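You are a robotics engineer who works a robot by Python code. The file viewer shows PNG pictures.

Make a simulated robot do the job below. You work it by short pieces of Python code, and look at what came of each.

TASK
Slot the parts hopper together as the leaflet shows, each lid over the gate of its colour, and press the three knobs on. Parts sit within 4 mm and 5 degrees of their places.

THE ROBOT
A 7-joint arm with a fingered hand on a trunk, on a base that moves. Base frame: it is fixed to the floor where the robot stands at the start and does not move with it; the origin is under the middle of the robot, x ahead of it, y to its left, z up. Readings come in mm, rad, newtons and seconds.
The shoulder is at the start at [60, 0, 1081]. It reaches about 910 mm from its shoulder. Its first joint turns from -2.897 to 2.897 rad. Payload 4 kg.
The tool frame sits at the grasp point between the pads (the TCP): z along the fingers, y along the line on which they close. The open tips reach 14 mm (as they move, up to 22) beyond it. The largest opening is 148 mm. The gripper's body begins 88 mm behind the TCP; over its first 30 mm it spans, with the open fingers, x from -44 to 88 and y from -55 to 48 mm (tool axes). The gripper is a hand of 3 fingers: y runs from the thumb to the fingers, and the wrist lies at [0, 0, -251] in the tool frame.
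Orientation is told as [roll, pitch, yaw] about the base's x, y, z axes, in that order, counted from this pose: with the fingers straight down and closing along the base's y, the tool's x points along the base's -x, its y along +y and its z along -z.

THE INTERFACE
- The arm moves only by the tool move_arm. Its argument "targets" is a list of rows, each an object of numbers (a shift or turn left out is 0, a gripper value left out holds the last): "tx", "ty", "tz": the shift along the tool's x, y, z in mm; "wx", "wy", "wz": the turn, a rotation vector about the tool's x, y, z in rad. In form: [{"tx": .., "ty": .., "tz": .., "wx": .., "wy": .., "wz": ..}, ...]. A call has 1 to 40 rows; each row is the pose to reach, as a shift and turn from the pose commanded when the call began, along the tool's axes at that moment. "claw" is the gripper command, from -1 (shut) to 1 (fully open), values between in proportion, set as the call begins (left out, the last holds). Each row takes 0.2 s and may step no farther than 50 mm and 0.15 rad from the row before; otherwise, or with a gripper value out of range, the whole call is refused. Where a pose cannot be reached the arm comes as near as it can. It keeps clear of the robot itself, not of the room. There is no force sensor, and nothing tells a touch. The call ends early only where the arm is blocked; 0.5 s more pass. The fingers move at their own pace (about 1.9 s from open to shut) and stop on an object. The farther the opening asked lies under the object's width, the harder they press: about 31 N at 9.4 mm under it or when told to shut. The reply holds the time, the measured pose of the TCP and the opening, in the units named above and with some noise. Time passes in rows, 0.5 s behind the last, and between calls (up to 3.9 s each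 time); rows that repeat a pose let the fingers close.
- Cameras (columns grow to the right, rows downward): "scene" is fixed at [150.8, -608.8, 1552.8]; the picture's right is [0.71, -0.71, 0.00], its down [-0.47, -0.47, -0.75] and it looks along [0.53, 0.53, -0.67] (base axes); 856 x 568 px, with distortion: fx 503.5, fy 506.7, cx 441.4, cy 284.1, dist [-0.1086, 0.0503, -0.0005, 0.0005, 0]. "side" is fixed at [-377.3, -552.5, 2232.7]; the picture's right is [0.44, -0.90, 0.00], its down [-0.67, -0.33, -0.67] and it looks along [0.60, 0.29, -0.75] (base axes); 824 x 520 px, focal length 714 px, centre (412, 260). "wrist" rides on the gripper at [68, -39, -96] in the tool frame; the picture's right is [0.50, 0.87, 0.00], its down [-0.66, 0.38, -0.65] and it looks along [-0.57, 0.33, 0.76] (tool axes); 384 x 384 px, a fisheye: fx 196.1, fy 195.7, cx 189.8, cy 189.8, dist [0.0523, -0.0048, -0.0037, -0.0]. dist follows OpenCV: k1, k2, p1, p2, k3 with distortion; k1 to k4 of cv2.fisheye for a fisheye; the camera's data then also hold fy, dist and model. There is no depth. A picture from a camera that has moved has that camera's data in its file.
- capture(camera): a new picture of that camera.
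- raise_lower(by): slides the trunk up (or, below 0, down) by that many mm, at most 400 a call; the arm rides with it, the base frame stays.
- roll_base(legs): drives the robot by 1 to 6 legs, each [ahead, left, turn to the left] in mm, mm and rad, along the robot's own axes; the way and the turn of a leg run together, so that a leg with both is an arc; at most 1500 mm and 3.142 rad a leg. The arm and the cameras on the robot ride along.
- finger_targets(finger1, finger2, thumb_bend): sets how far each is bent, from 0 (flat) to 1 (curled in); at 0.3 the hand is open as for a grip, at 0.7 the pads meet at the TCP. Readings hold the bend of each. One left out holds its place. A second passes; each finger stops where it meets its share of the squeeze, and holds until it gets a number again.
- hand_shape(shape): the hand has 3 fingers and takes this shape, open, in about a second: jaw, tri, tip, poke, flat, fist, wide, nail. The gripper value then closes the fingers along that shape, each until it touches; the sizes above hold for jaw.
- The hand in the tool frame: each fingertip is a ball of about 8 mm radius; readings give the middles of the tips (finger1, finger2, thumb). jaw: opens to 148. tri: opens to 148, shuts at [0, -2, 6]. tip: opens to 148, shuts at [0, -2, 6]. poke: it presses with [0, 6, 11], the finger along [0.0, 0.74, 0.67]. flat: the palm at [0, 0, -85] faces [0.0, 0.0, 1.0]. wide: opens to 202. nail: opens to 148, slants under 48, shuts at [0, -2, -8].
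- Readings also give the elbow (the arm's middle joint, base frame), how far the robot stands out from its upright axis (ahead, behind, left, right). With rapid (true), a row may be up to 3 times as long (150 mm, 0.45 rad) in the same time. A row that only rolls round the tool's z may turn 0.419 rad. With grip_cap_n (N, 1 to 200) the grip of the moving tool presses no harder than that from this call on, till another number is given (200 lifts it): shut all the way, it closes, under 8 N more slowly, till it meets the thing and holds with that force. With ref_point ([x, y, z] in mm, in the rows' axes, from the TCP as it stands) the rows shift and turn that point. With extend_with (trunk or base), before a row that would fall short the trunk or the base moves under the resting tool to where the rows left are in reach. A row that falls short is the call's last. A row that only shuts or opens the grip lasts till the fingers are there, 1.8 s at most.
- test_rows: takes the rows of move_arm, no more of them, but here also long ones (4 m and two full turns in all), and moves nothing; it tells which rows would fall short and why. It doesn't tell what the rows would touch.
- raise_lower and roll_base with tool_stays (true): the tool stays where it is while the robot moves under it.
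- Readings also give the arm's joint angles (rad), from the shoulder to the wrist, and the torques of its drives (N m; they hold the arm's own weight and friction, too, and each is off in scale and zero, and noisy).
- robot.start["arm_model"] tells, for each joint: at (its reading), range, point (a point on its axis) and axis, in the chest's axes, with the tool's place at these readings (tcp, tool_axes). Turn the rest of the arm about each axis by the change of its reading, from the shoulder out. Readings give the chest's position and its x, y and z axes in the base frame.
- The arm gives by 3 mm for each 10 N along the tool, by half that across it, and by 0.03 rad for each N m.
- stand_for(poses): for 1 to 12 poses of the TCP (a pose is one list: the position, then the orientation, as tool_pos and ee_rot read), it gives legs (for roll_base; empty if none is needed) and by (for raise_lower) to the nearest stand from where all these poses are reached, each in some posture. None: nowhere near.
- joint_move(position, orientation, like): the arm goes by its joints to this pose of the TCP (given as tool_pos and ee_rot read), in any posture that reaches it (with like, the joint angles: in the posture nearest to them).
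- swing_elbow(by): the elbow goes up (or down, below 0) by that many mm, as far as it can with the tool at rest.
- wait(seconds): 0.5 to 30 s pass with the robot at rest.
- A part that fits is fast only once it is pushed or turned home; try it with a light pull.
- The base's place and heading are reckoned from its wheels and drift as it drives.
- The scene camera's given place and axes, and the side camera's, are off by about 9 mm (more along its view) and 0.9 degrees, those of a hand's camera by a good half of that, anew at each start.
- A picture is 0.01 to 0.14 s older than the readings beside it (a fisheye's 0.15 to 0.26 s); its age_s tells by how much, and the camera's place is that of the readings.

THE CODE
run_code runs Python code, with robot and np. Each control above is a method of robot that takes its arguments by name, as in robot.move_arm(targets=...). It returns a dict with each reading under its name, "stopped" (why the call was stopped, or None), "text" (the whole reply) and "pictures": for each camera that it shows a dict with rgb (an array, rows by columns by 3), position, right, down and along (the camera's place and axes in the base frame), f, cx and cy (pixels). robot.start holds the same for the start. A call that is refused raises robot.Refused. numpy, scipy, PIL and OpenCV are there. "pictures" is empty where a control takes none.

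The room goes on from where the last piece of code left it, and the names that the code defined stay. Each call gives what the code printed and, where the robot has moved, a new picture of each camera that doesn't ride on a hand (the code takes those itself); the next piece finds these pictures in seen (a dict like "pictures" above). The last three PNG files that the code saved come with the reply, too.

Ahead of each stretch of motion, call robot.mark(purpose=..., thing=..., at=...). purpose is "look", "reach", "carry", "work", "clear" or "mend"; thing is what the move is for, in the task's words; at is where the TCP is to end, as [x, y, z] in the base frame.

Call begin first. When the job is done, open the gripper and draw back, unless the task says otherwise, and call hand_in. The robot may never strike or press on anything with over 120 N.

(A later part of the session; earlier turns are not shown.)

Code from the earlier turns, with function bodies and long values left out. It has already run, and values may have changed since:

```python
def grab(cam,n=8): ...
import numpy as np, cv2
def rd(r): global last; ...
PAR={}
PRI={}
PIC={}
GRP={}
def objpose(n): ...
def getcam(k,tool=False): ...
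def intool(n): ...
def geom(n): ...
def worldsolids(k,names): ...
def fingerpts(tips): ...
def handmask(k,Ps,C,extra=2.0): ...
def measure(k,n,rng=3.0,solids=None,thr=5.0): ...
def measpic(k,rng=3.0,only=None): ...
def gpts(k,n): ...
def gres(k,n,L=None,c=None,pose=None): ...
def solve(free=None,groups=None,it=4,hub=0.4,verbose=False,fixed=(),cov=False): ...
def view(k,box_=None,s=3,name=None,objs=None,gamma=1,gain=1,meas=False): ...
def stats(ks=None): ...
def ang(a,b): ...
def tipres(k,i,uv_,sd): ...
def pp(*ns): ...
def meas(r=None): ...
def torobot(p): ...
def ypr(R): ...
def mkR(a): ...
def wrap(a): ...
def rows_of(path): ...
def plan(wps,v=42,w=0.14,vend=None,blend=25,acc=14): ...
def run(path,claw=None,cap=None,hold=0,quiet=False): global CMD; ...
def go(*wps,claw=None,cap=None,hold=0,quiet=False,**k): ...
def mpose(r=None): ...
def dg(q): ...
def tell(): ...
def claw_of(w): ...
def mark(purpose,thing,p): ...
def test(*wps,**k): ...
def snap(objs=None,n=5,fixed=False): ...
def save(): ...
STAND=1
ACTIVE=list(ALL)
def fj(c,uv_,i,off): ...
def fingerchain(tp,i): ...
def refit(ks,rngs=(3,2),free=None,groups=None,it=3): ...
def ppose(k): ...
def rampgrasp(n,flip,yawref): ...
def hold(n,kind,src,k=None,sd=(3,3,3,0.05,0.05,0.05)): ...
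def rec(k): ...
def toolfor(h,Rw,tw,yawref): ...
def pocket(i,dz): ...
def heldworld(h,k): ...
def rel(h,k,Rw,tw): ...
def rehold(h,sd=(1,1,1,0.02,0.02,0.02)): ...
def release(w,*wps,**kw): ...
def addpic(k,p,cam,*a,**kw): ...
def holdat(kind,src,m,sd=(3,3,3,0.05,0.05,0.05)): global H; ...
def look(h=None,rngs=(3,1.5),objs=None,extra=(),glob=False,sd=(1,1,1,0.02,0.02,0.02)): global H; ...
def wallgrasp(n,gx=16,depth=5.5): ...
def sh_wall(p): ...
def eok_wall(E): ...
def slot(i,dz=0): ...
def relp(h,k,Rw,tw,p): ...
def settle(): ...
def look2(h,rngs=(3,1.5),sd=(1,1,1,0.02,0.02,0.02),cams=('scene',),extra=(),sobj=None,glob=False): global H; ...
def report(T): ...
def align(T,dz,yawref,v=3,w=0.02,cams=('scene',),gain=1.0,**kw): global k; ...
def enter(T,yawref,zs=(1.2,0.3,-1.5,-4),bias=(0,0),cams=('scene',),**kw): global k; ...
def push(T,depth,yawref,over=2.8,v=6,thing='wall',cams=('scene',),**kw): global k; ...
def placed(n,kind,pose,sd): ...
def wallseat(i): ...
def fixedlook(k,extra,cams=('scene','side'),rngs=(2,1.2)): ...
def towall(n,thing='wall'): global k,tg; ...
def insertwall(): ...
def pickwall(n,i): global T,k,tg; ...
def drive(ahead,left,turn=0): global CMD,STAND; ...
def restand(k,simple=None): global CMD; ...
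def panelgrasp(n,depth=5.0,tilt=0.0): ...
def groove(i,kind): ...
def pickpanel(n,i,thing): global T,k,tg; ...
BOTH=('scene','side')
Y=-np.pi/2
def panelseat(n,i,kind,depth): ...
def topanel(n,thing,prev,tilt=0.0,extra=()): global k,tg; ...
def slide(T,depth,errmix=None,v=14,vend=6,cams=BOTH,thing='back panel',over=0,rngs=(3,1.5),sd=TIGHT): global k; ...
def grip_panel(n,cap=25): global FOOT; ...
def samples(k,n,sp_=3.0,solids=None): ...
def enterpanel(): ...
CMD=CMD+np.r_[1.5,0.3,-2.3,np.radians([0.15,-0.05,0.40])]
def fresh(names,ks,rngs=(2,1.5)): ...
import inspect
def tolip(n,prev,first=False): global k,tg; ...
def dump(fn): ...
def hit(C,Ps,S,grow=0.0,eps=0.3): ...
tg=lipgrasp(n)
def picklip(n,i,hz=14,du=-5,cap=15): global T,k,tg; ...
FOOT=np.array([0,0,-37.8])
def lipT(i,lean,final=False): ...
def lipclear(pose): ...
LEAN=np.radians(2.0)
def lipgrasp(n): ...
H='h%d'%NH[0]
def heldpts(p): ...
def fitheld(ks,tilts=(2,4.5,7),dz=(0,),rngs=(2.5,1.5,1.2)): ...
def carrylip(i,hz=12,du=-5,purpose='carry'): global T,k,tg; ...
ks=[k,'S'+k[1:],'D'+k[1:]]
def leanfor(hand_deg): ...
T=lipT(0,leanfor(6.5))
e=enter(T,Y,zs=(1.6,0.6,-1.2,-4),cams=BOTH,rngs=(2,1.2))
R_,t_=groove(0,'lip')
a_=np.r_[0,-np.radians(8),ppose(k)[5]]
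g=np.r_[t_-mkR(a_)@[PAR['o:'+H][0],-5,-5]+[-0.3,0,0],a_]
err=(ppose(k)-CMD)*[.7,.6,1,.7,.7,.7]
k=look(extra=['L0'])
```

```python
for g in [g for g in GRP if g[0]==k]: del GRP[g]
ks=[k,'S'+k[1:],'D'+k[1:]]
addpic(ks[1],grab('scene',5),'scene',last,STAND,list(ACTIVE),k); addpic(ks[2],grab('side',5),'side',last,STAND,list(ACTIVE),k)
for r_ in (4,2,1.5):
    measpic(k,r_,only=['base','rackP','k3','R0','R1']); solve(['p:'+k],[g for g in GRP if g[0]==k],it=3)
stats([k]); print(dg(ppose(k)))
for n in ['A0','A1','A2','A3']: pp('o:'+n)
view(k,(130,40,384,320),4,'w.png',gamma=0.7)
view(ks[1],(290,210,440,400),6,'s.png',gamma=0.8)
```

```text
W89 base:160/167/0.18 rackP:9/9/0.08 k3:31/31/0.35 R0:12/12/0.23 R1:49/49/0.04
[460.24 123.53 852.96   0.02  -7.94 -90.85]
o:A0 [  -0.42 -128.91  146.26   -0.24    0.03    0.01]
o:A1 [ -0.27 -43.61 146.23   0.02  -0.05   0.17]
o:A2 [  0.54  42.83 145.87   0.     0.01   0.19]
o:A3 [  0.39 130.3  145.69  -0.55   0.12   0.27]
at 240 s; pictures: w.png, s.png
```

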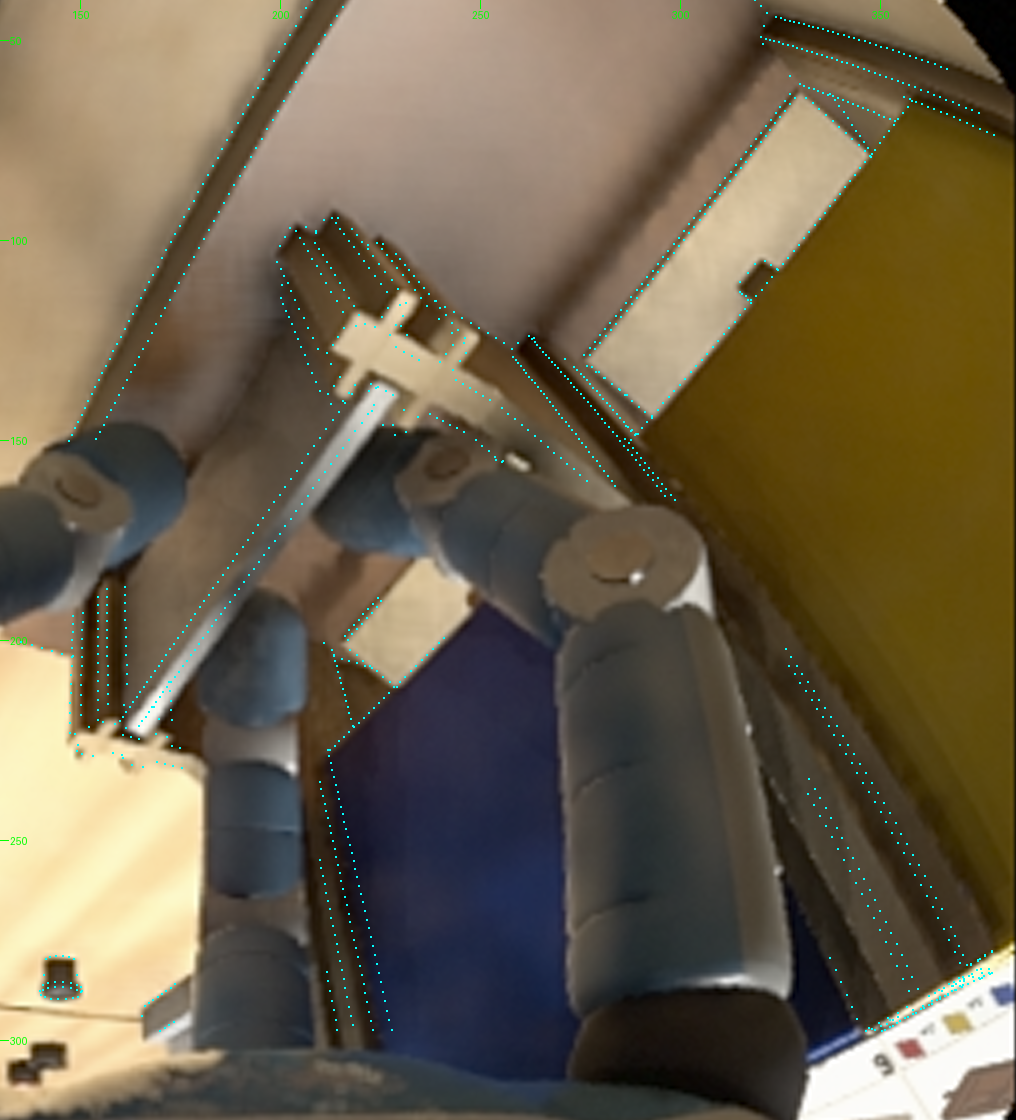

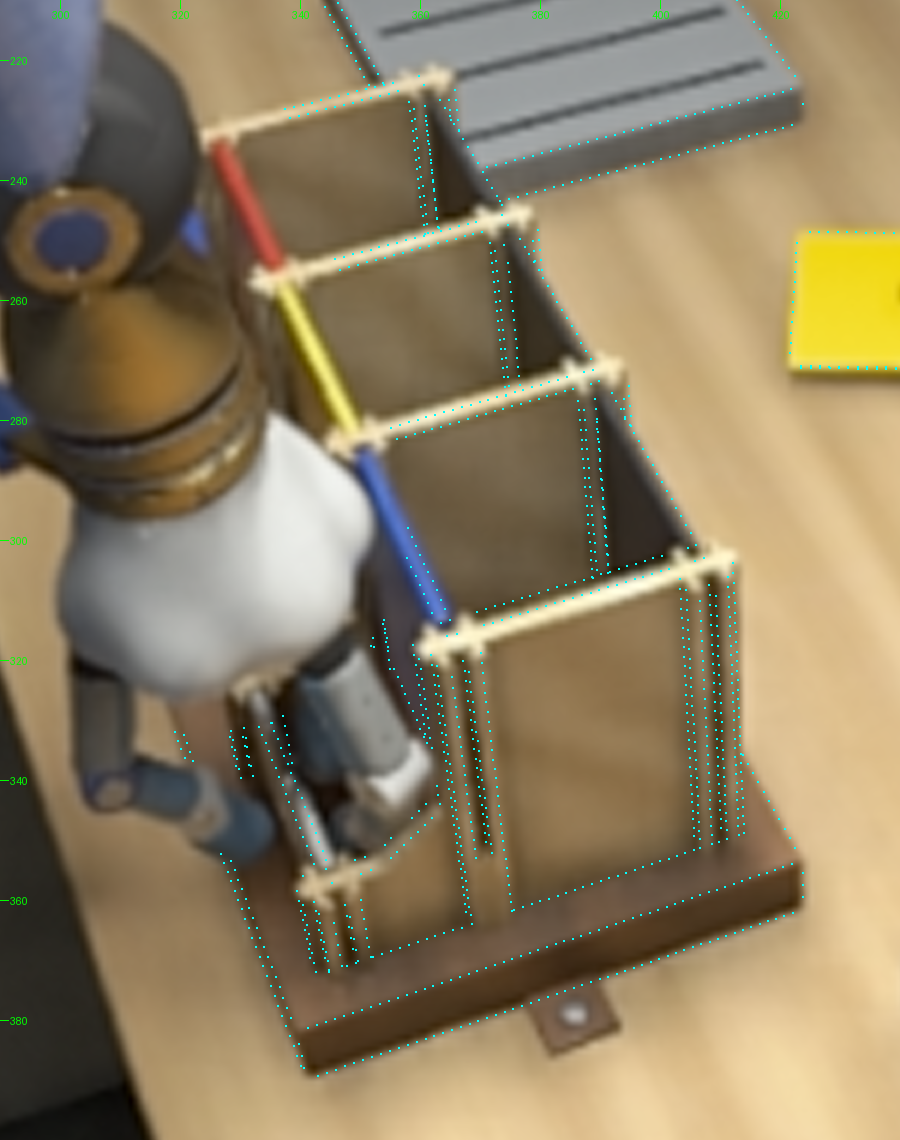

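```python
mark('clear','white lip',CMD+[-10,0,45,0,0,0])
run([CMD+[-0.5,0,3,0,0,0],CMD+[-1,0,10,0,0,0],CMD+[-2,0,21,0,0,0],CMD+[-7,0,35,0,0,0],CMD+[-11,0,45,0,0,0]],claw=claw_of(21),hold=2)
k=snap(list(ACTIVE)); rec(k); ks=[k,'S'+k[1:],'D'+k[1:]]
addpic(ks[1],grab('scene',5),'scene',last,STAND,list(ACTIVE),k); addpic(ks[2],grab('side',5),'side',last,STAND,list(ACTIVE),k)
for r_ in (4,2,1.5):
    measpic(k,r_,only=['base','rackP','k3','R0','R1']); solve(['p:'+k],[g for g in GRP if g[0]==k],it=3)
stats([k]); print(dg(ppose(k)))
view(k,(130,20,384,320),4,'w.png',gamma=0.7)
view(ks[1],(290,210,440,400),6,'s.png',gamma=0.8)
```

```text
t 241.4 pose [448.86 123.94 898.16  -0.06  -7.91 -90.85] err [-1.27  1.71  0.33  0.07  0.01  0.02] w 21.9
   tips [[15.7, 9.4, 6.0], [-16.2, 8.9, 5.9], [0.1, -17.5, 6.3]] q [-0.833, 0.438, -0.384, 2.433, 0.494, 0.201, 0.019] tq [-0.19, -10.01, -1.35, -2.55, -0.06, -0.22, 0.03] cz 1150.3
picture W90
W90 base:169/170/0.18 rackP:13/13/0.12 k3:35/35/0.25 R0:8/8/0.34 R1:29/29/0.31
[448.98 123.54 897.22  -0.02  -7.9  -90.79]
at 241 s; pictures: scene, side, w.png, s.png
```

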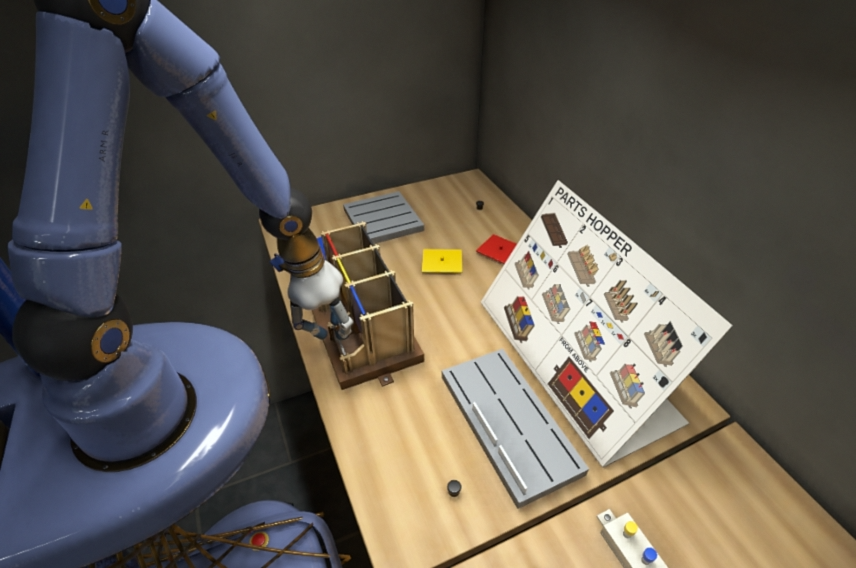

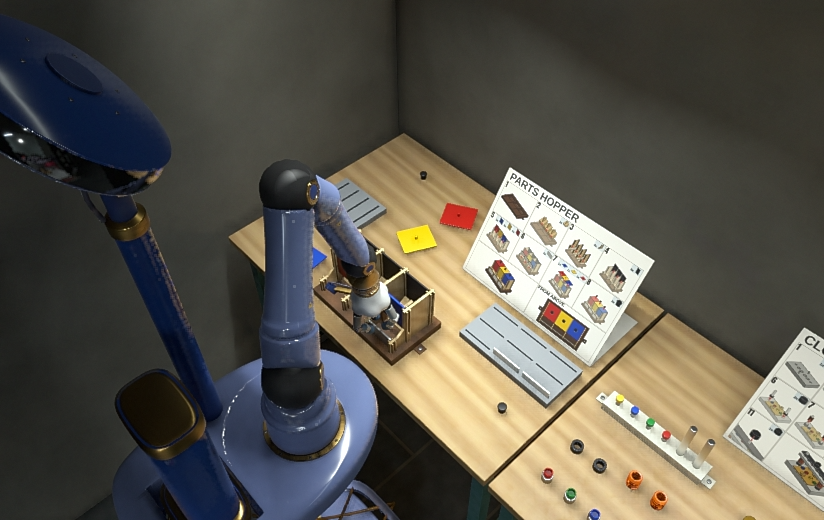

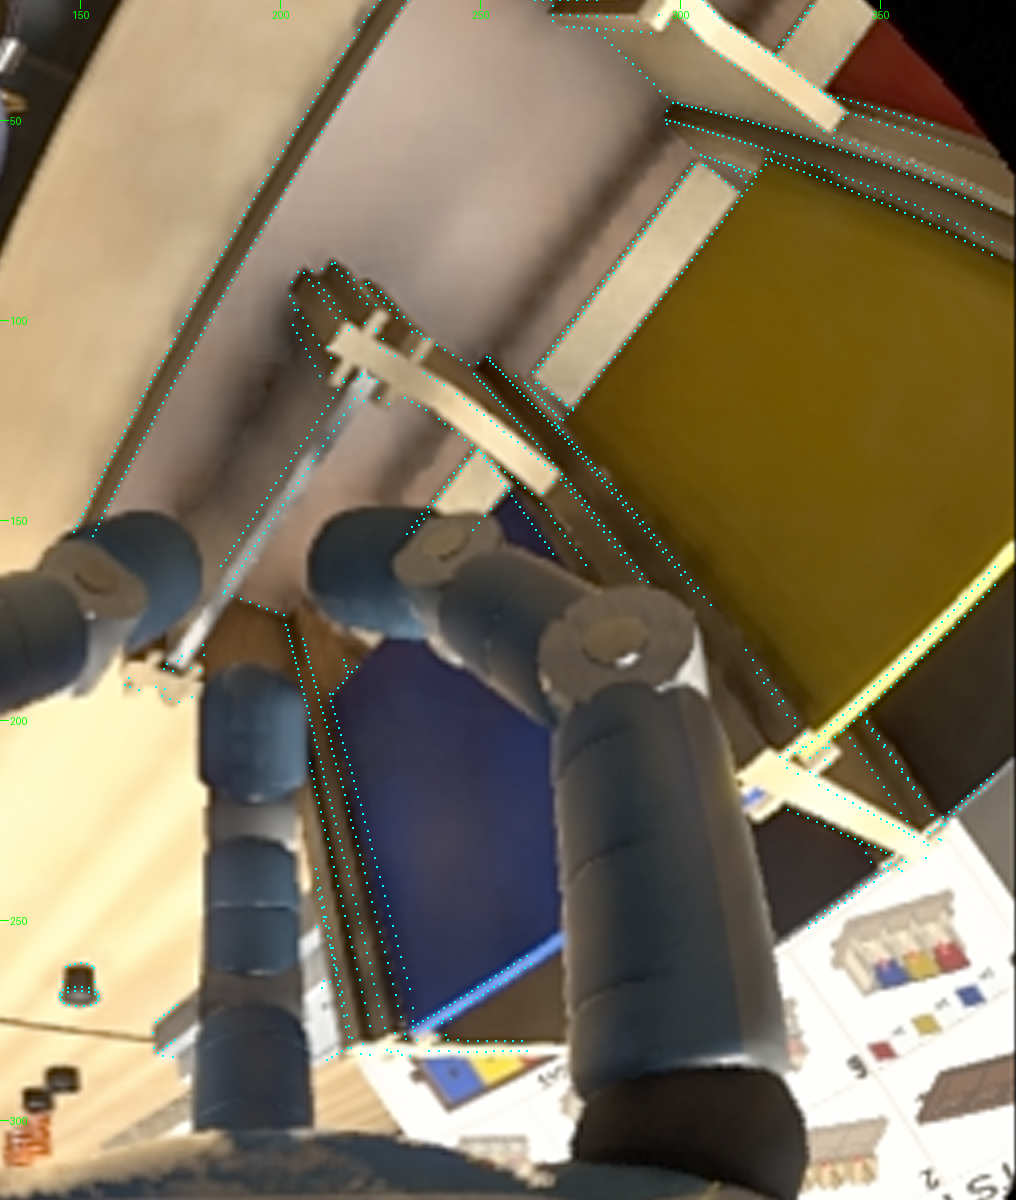

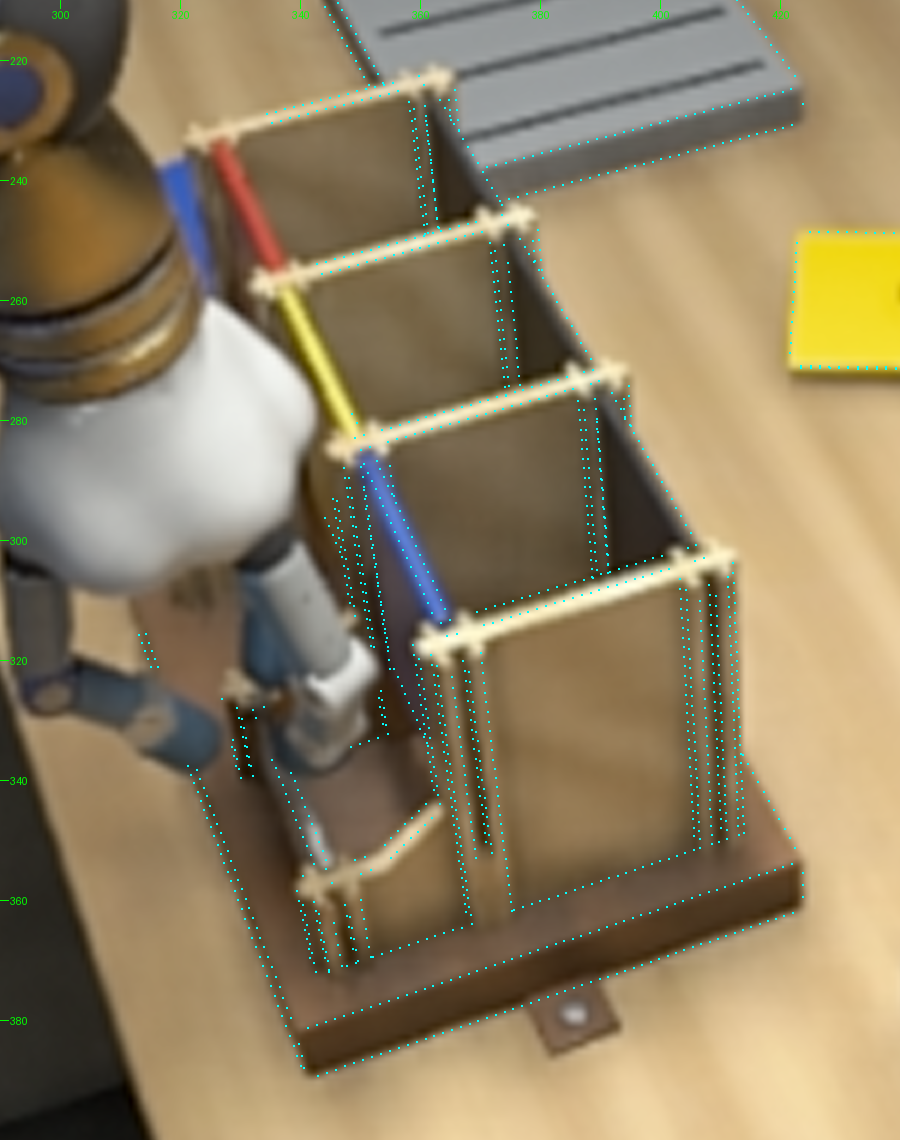

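```python
def refresh(names,ks,sd=(0.7,3.0,0.4,0.02,0.004,0.006),rngs=(3,2,1.5,1.2),also=()):
    for n in names:
        for g in [g for g in GRP if g[1]==n and g[0] not in ks]: del GRP[g]
        PRI['o:'+n]=(PAR['o:'+n].copy(),np.array(sd))
    for r_ in rngs:
        for kk in ks: measpic(kk,r_,only=None if PIC[kk]['cam']=='wrist' else list(names))
        solve(['o:'+n for n in names]+['p:'+ks[0]]+list(also),[g for g in GRP if g[0] in ks],it=3)
PAR['o:A0'][1]-=3; PAR['o:A0'][3]+=np.radians(1.2)
refresh(['A0','A1','A2','A3'],ks)
refresh(['L0','G0','G1','B0'],ks,sd=(0.5,1.5,1.5,0.01,0.01,0.01))
for n in ['A0','A1','A2','A3','L0','G0','G1','G2','B0','B1','B2']: pp('o:'+n)
stats(ks)
view(ks[1],(290,210,440,400),6,'s.png',gamma=0.8)
view(ks[2],(310,230,450,370),7,'d.png',gamma=0.8)
```

```text
o:A0 [  -0.32 -132.9   146.14    1.56    0.02   -0.03]
o:A1 [  0.15 -42.94 146.07  -0.07  -0.08   0.08]
o:A2 [  0.36  43.5  145.87  -0.19   0.07   0.17]
o:A3 [  0.48 129.92 145.7   -0.47   0.12   0.27]
o:L0 [-60.2  -86.47  61.74   0.31   0.07   0.01]
o:G0 [-15.03 -86.37 145.27  -0.1    0.12  -0.36]
o:G1 [-15.2   -0.15 145.29  -0.17   0.07  -0.15]
o:G2 [-14.93  86.74 145.39   0.     0.    -0.2 ]
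o:B0 [ 59.66 -85.46 145.28   0.01   0.02  -0.54]
o:B1 [ 60.31  -0.23 144.49  -0.01   0.09   0.18]
o:B2 [ 60.73  85.77 144.23   0.09   0.1    0.23]
W90 base:165/168/0.16 rackP:10/11/0.10 k3:34/35/0.27 R2:5/5/0.03 R0:8/8/0.18 R1:29/29/0.12 A0:172/177/0.22 A1:266/282/0.22 A2:207/214/0.10 B1:13/13/0.60 B0:16/16/0.67 G0:46/48/0.24 G2:4/4/0.57 G1:71/71/0.21 L0:57/63/0.21
S90 A0:238/240/0.21 A1:102/117/0.23 A2:48/48/0.29 A3:41/41/0.24 B0:9/10/0.12 G0:30/33/0.21 G1:4/4/0.26 L0:17/19/0.08
D90 A0:133/133/0.23 A1:33/33/0.16 A2:7/7/0.15 A3:16/17/0.13 B0:8/8/0.08 G0:10/10/0.21 L0:20/20/0.13
at 241 s; pictures: s.png, d.png
```

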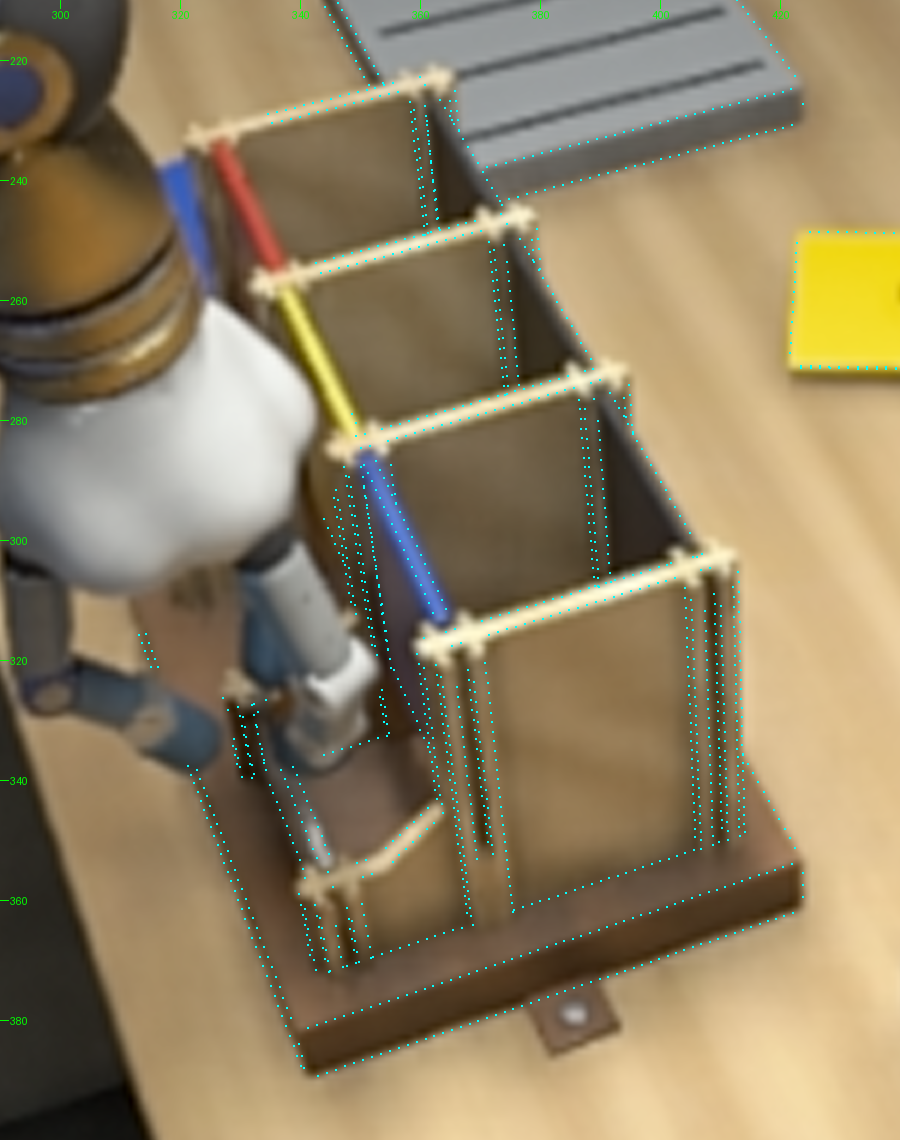

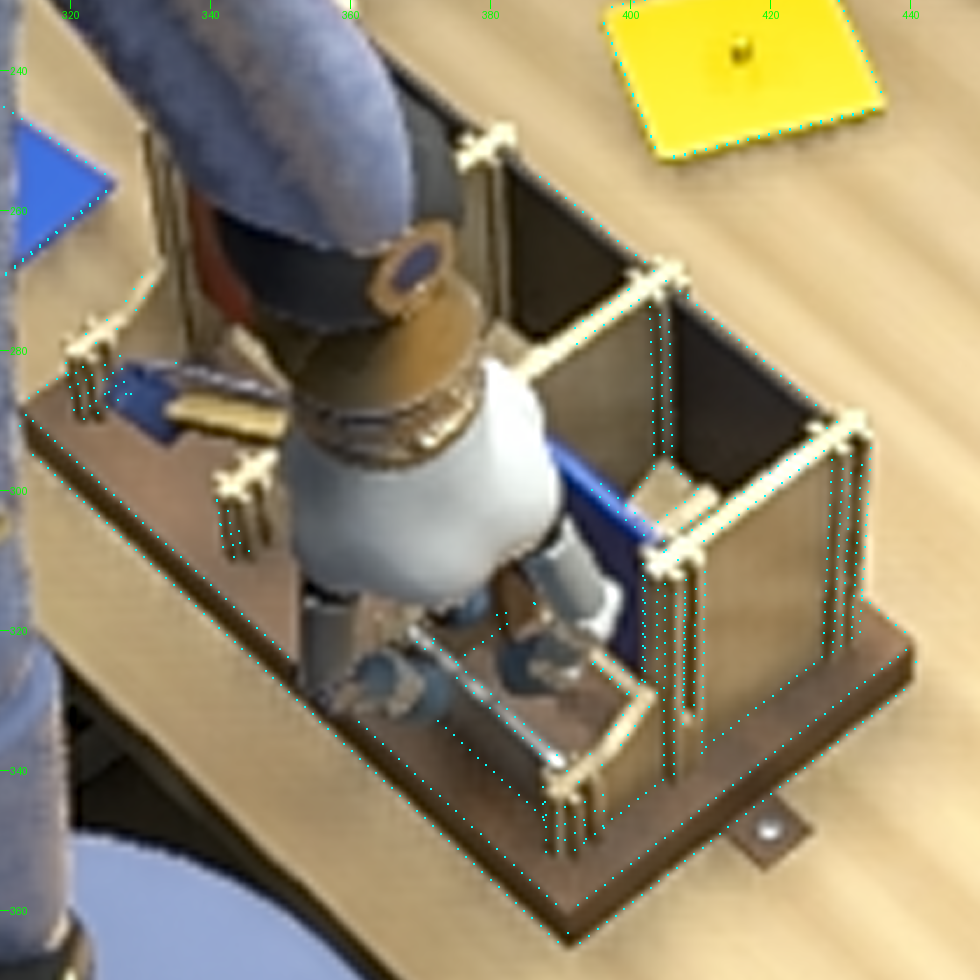

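```python
Rb,tb=objpose('base'); a_=np.r_[np.radians(25),0,Y]; Rh=mkR(a_); print(Rh@[0,0,1])
tip1=np.array([15.9,9.2,-6.0]); want=Rb@[22.5,-131.7-9.2,144.1]+tb
gp=np.r_[want-Rh@tip1,a_]; print(dg(gp),want)
err=np.array([-0.7,0.3,0,0,0,0])
w1=np.r_[CMD[0]-4,CMD[1]-8,965,CMD[3:]]; w2=np.r_[gp[0]-25,gp[1]-12,985,a_*[0.8,1,1]]; w3=gp+[0,-14,10,0,0,0]-err; w4=gp+[0,-9,0,0,0,0]-err
print(test(w1,w2,w3,gp))
print(np.array(plan([w1,w2,w3,w4],blend=[20,20,5],vend=4))[:,:3].round(0))
```

```text
[ 0.   -0.42  0.91]
[530.41  80.35 951.73  25.     0.   -90.  ] [539.61  68.48 939.58]
8 rows: every row is in reach
fingertips at the last pose, as now bent (base frame): [[540.0, -93.0, 953.0], [528.0, -120.0, 940.0], [508.0, -96.0, 947.0]]
None
[[449. 121. 910.]
 [448. 118. 935.]
 [453. 109. 967.]
 [474.  93. 974.]
 [494.  77. 981.]
 [517.  67. 975.]
 [531.  67. 960.]
 [531.  71. 952.]]
at 241 s; pictures: scene, side
```

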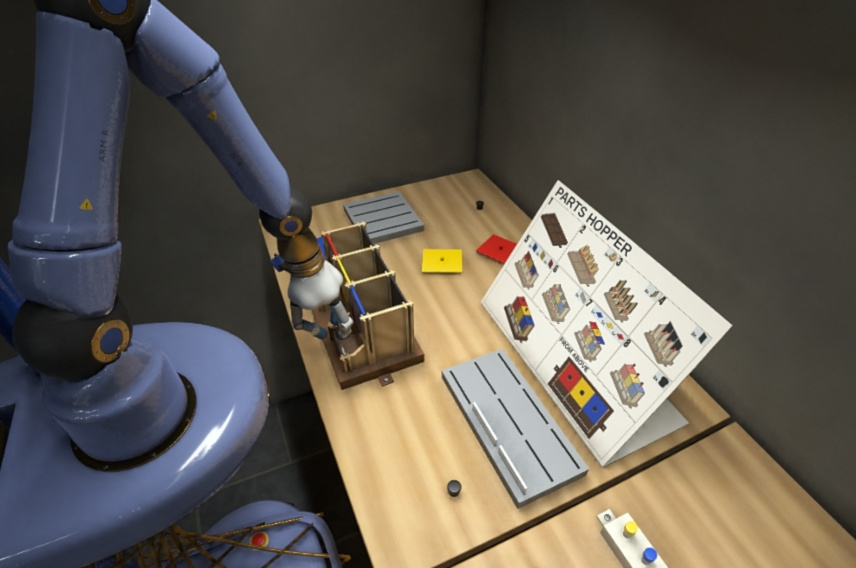

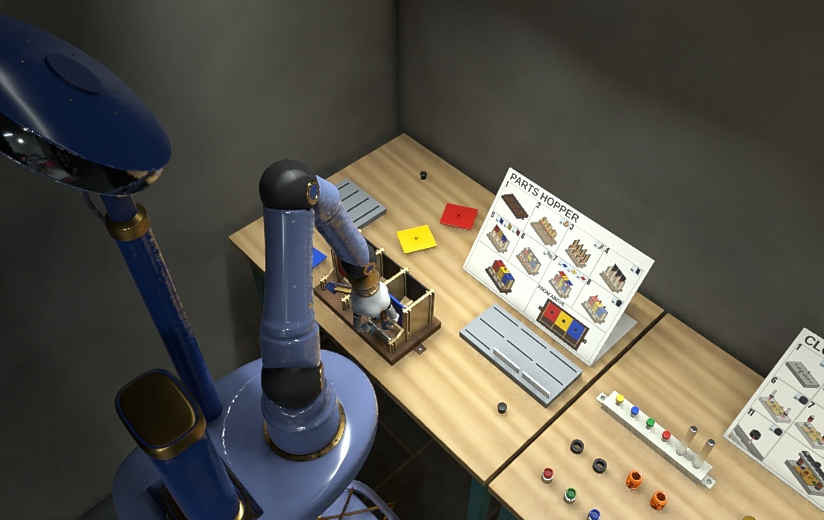

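```python
tip1=np.array([-15.9,9.2,-6.0]); gp=np.r_[want-Rh@tip1,a_]; print(dg(gp), 'other tips',[(Rh@p+gp[:3]).round(1) for p in ([15.9,9.2,-6],[0,-17.5,-6])])
w1=np.r_[CMD[0]-4,CMD[1]-8,962,CMD[3:]]; w2=np.r_[gp[0]-30,gp[1]-4,978,a_*[0.8,1,1]]; w3=gp+[0,-14,10,0,0,0]-err; w4=gp+[0,-9,0,0,0,0]-err
print(np.array(plan([w1,w2,w3,w4],blend=[20,20,5],vend=4))[:,:3].round(0))
mark('mend','right wall',gp)
go(w1,w2,w3,w4,blend=[20,20,5],vend=4,hold=2)
k=look(); stats([k]); print(dg(ppose(k)),dg(ppose(k)-CMD))
view(k,None,3,'w.png',gamma=0.8)
```

```text
[530.41  51.53 938.3   25.     0.   -90.  ] other tips [array([539.6,  39.7, 926.1]), array([512.9,  54.1, 932.9])]
[[449. 121. 911.]
 [448. 118. 936.]
 [455. 103. 965.]
 [474.  80. 970.]
 [493.  57. 976.]
 [517.  42. 962.]
 [531.  38. 946.]
 [531.  42. 938.]]
t 243.6 pose [530.74  43.88 936.67  24.86  -0.11 -90.11] err [-0.36  1.65 -1.63 -0.14 -0.11 -0.11] w 21.9
   tips [[15.7, 9.4, 6.0], [-16.2, 8.9, 5.9], [0.1, -17.5, 6.3]] q [-0.223, 0.538, -0.408, 2.126, 0.925, 0.836, -0.895] tq [-0.24, -12.58, -1.24, -3.33, 0.22, 0.25, 0.0] cz 1150.8
picture W91
W91 base:84/85/0.21 rackP:87/87/0.21 lidY:60/60/0.23 lidR:39/39/0.17 R0:82/83/0.15 A0:114/147/1.17 A1:254/266/0.19 A2:39/39/0.16 B1:26/26/0.19 B0:64/64/0.27 G0:107/111/0.45 L0:73/73/0.32
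[531.34  41.69 936.67  24.8   -0.05 -90.14] [ 0.23 -0.54 -1.62 -0.2  -0.05 -0.14]
at 244 s; pictures: scene, side, w.png
```

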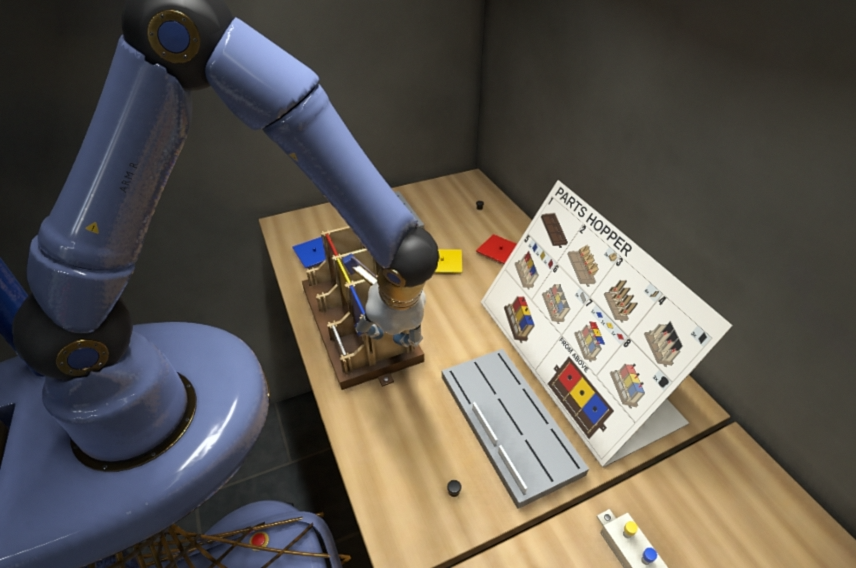

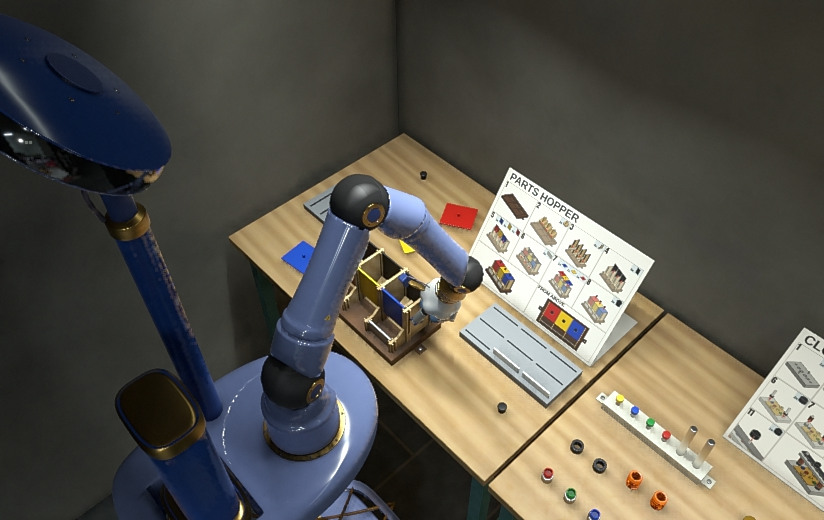

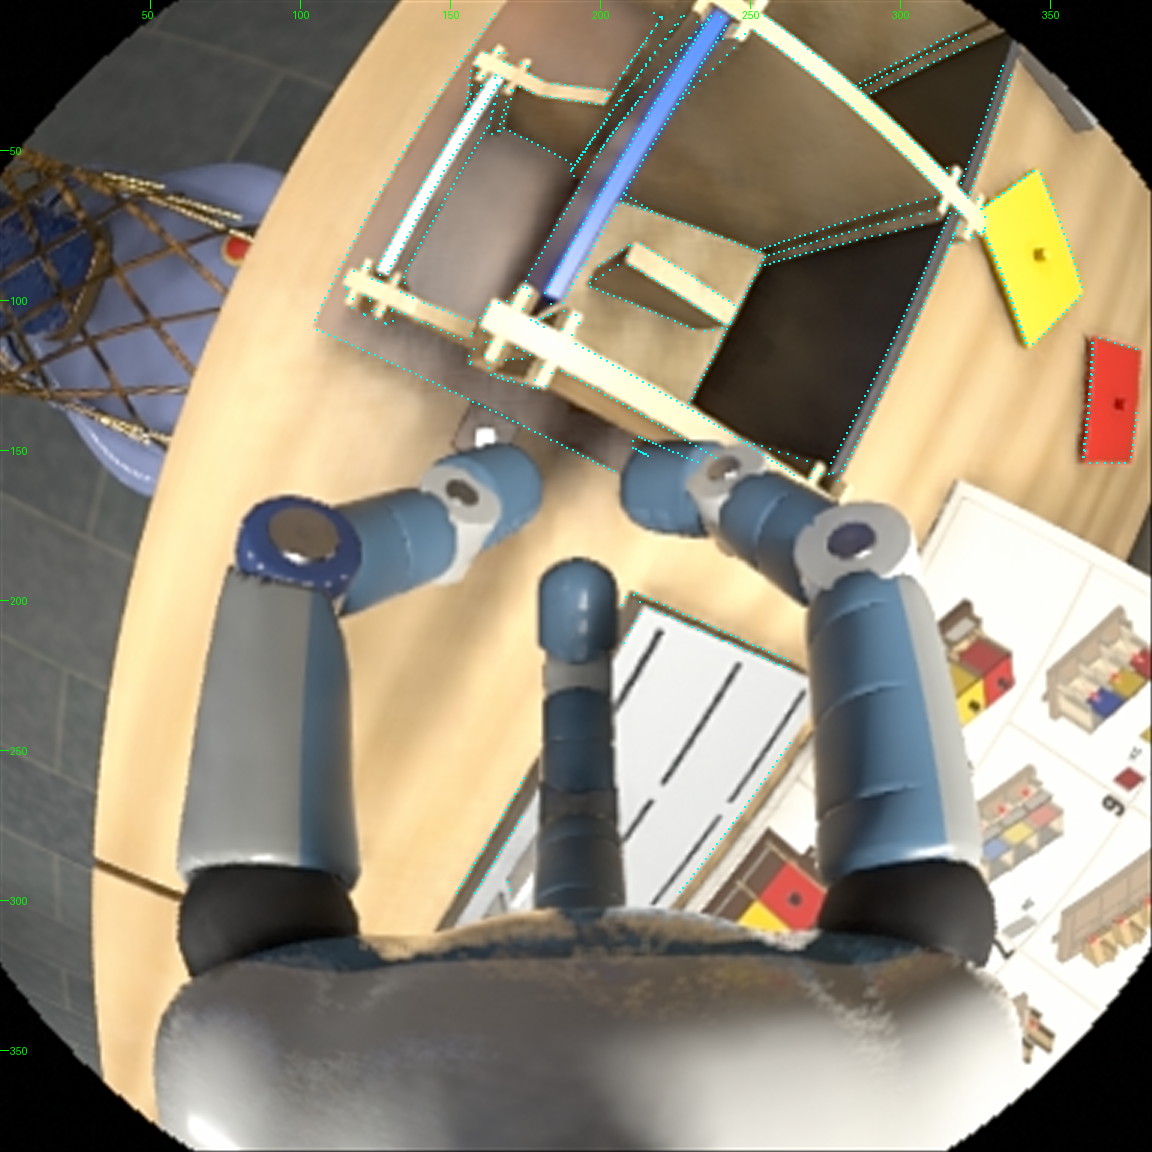

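```python
refresh(['A0'],[k]); pp('o:A0'); stats([k])
err=(ppose(k)-CMD)*[1,0.6,1,0,0,0]
go(gp-err+[0,0,0.5,0,0,0],v=4,vend=2,hold=2)
PAR['o:A0'][1]=-129.5; PAR['o:A0'][3]=0.003
k=snap(list(ACTIVE)); rec(k)
for r_ in (4,2,1.5):
    measpic(k,r_,only=['base','rackP','lidY','lidR','R0','A1']); solve(['p:'+k],[g for g in GRP if g[0]==k],it=3)
refresh(['A0'],[k],rngs=(5,3,2,1.5)); pp('o:A0'); stats([k]); print(dg(ppose(k)))
view(k,(90,0,340,220),4,'w.png',gamma=1.0)
```

```text
o:A0 [  -0.35 -132.67  146.16    1.6    -0.04    0.08]
W91 base:103/105/0.16 rackP:89/89/0.20 lidY:60/60/0.17 lidR:40/40/0.16 R0:83/83/0.10 A0:145/156/0.14 A1:249/264/0.17 A2:38/38/0.12 B1:26/26/0.20 B0:63/63/0.28 G0:106/110/0.48 L0:71/72/0.25
t 244.7 pose [529.5   53.24 941.07  24.86  -0.11 -90.11] err [-0.66  1.19  0.72 -0.14 -0.11 -0.11] w 21.9
   tips [[15.7, 9.4, 6.0], [-16.2, 8.9, 5.9], [0.1, -17.5, 6.3]] q [-0.244, 0.522, -0.401, 2.133, 0.923, 0.827, -0.871] tq [0.27, -11.59, -1.04, -3.64, 0.23, 0.43, -0.04] cz 1150.8
picture W92
o:A0 [  -0.23 -127.57  145.92   -0.67   -0.05    0.18]
W92 base:105/112/0.24 rackW:10/10/0.05 rackP:86/86/0.13 lidY:62/62/0.16 lidR:44/44/0.19 R0:81/81/0.33 R1:3/3/0.11 A0:125/128/0.19 A1:261/275/0.25 A2:51/51/0.19 B1:34/34/0.22 B0:58/58/0.26 G0:106/109/0.40 G1:4/4/0.13 L0:70/71/0.28
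[530.15  50.56 939.8   24.99  -0.11 -90.04]
at 245 s; pictures: scene, side, w.png
```

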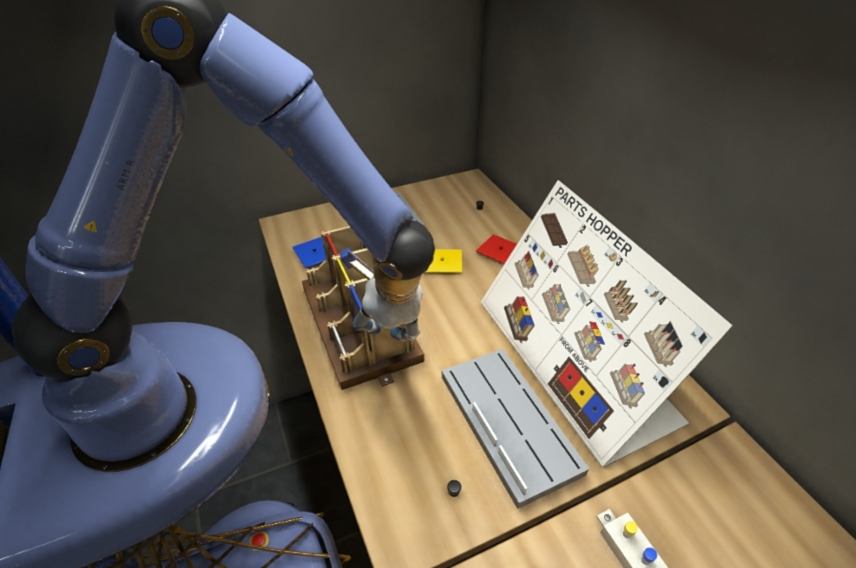

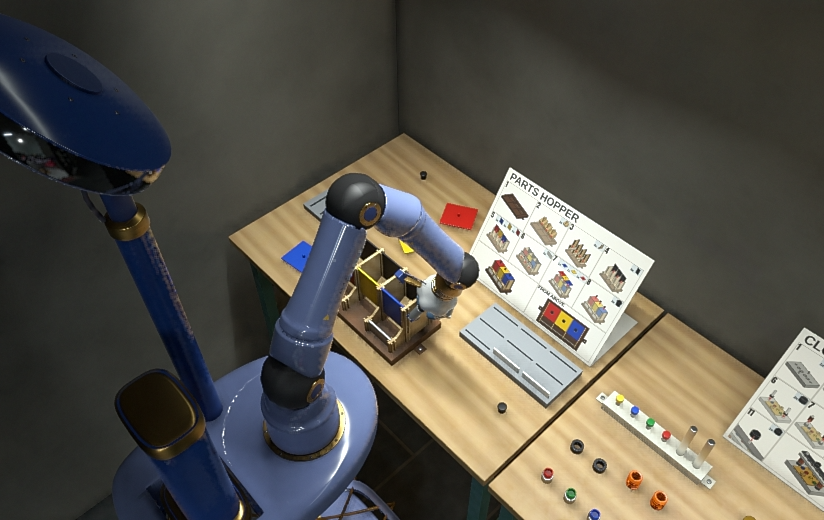

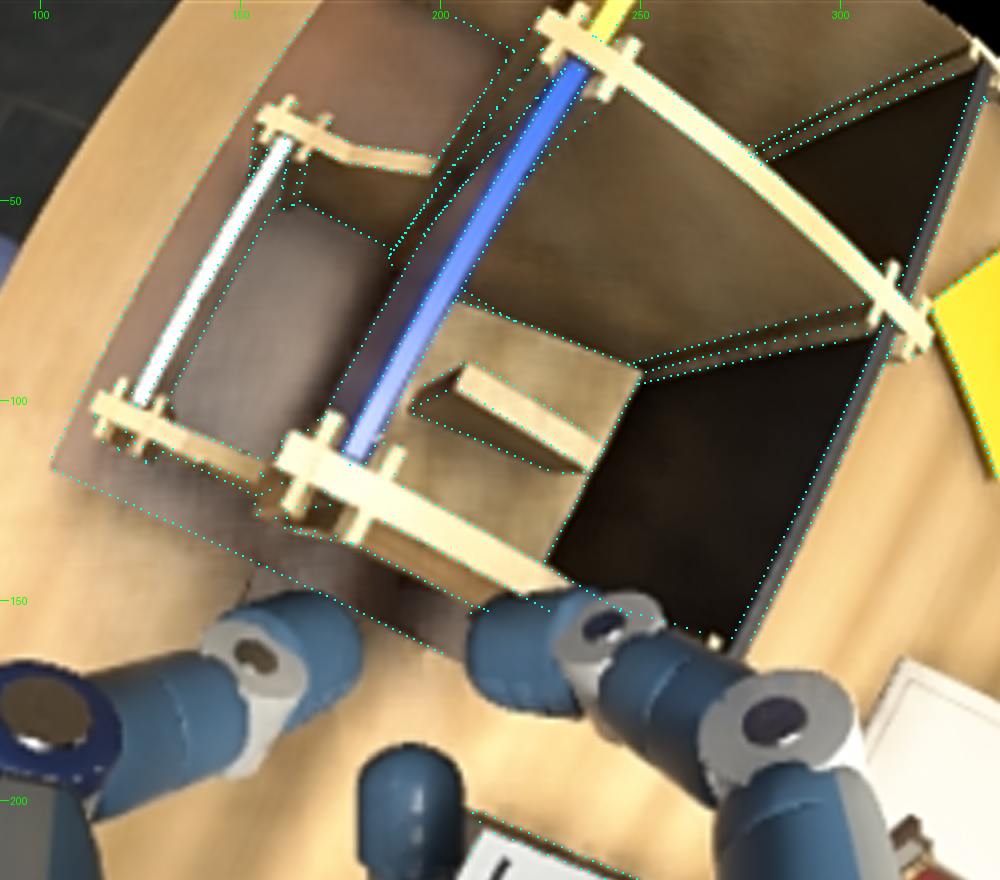

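```python
print(last['bend'])
n='lip1'; tg=lipgrasp(n); mark('reach','white lip',tg)
go(CMD+[0,-14,2,0,0,0],np.r_[tg[0]-25,tg[1]+40,925,tg[3:]+[0.08,0,0]],tg+[0,0,50,0,0,0],tg+[0,0,25,0,0,0],blend=[8,35,14],vend=5,hold=2)
k=look(extra=[n]); tg=lipgrasp(n); print('target',dg(tg),'at',dg(ppose(k)),'err',dg(ppose(k)-CMD)); stats([k]); pp('o:'+n)
view(k,None,3,'w.png')
```

```text
[0.64, 0.64, 0.64]
t 247.0 pose [ 629.09 -124.49  859.48   -0.05   -8.14  -89.92] err [-0.55  1.47 -0.26 -0.05 -0.14  0.04] w 22.1
   tips [[15.7, 8.9, 6.1], [-16.2, 8.9, 5.9], [0.1, -17.5, 6.3]] q [-0.145, 0.843, -0.504, 1.829, 0.838, 0.545, -0.922] tq [0.28, -15.84, -2.7, -3.45, 0.09, -0.17, -0.05] cz 1150.3
picture W93
target [ 629.63 -125.94  834.71    0.     -8.    -90.02] at [ 628.81 -125.45  859.13   -0.     -8.02  -89.88] err [-0.83  0.51 -0.61 -0.   -0.02  0.09]
W93 rackP:207/209/0.08 lip1:52/52/0.13 lip2:40/40/0.22 k3:34/34/0.19
o:lip1 [-50.11   0.09  41.37  -0.43  -0.05   0.08]
at 247 s; pictures: scene, side, w.png
```

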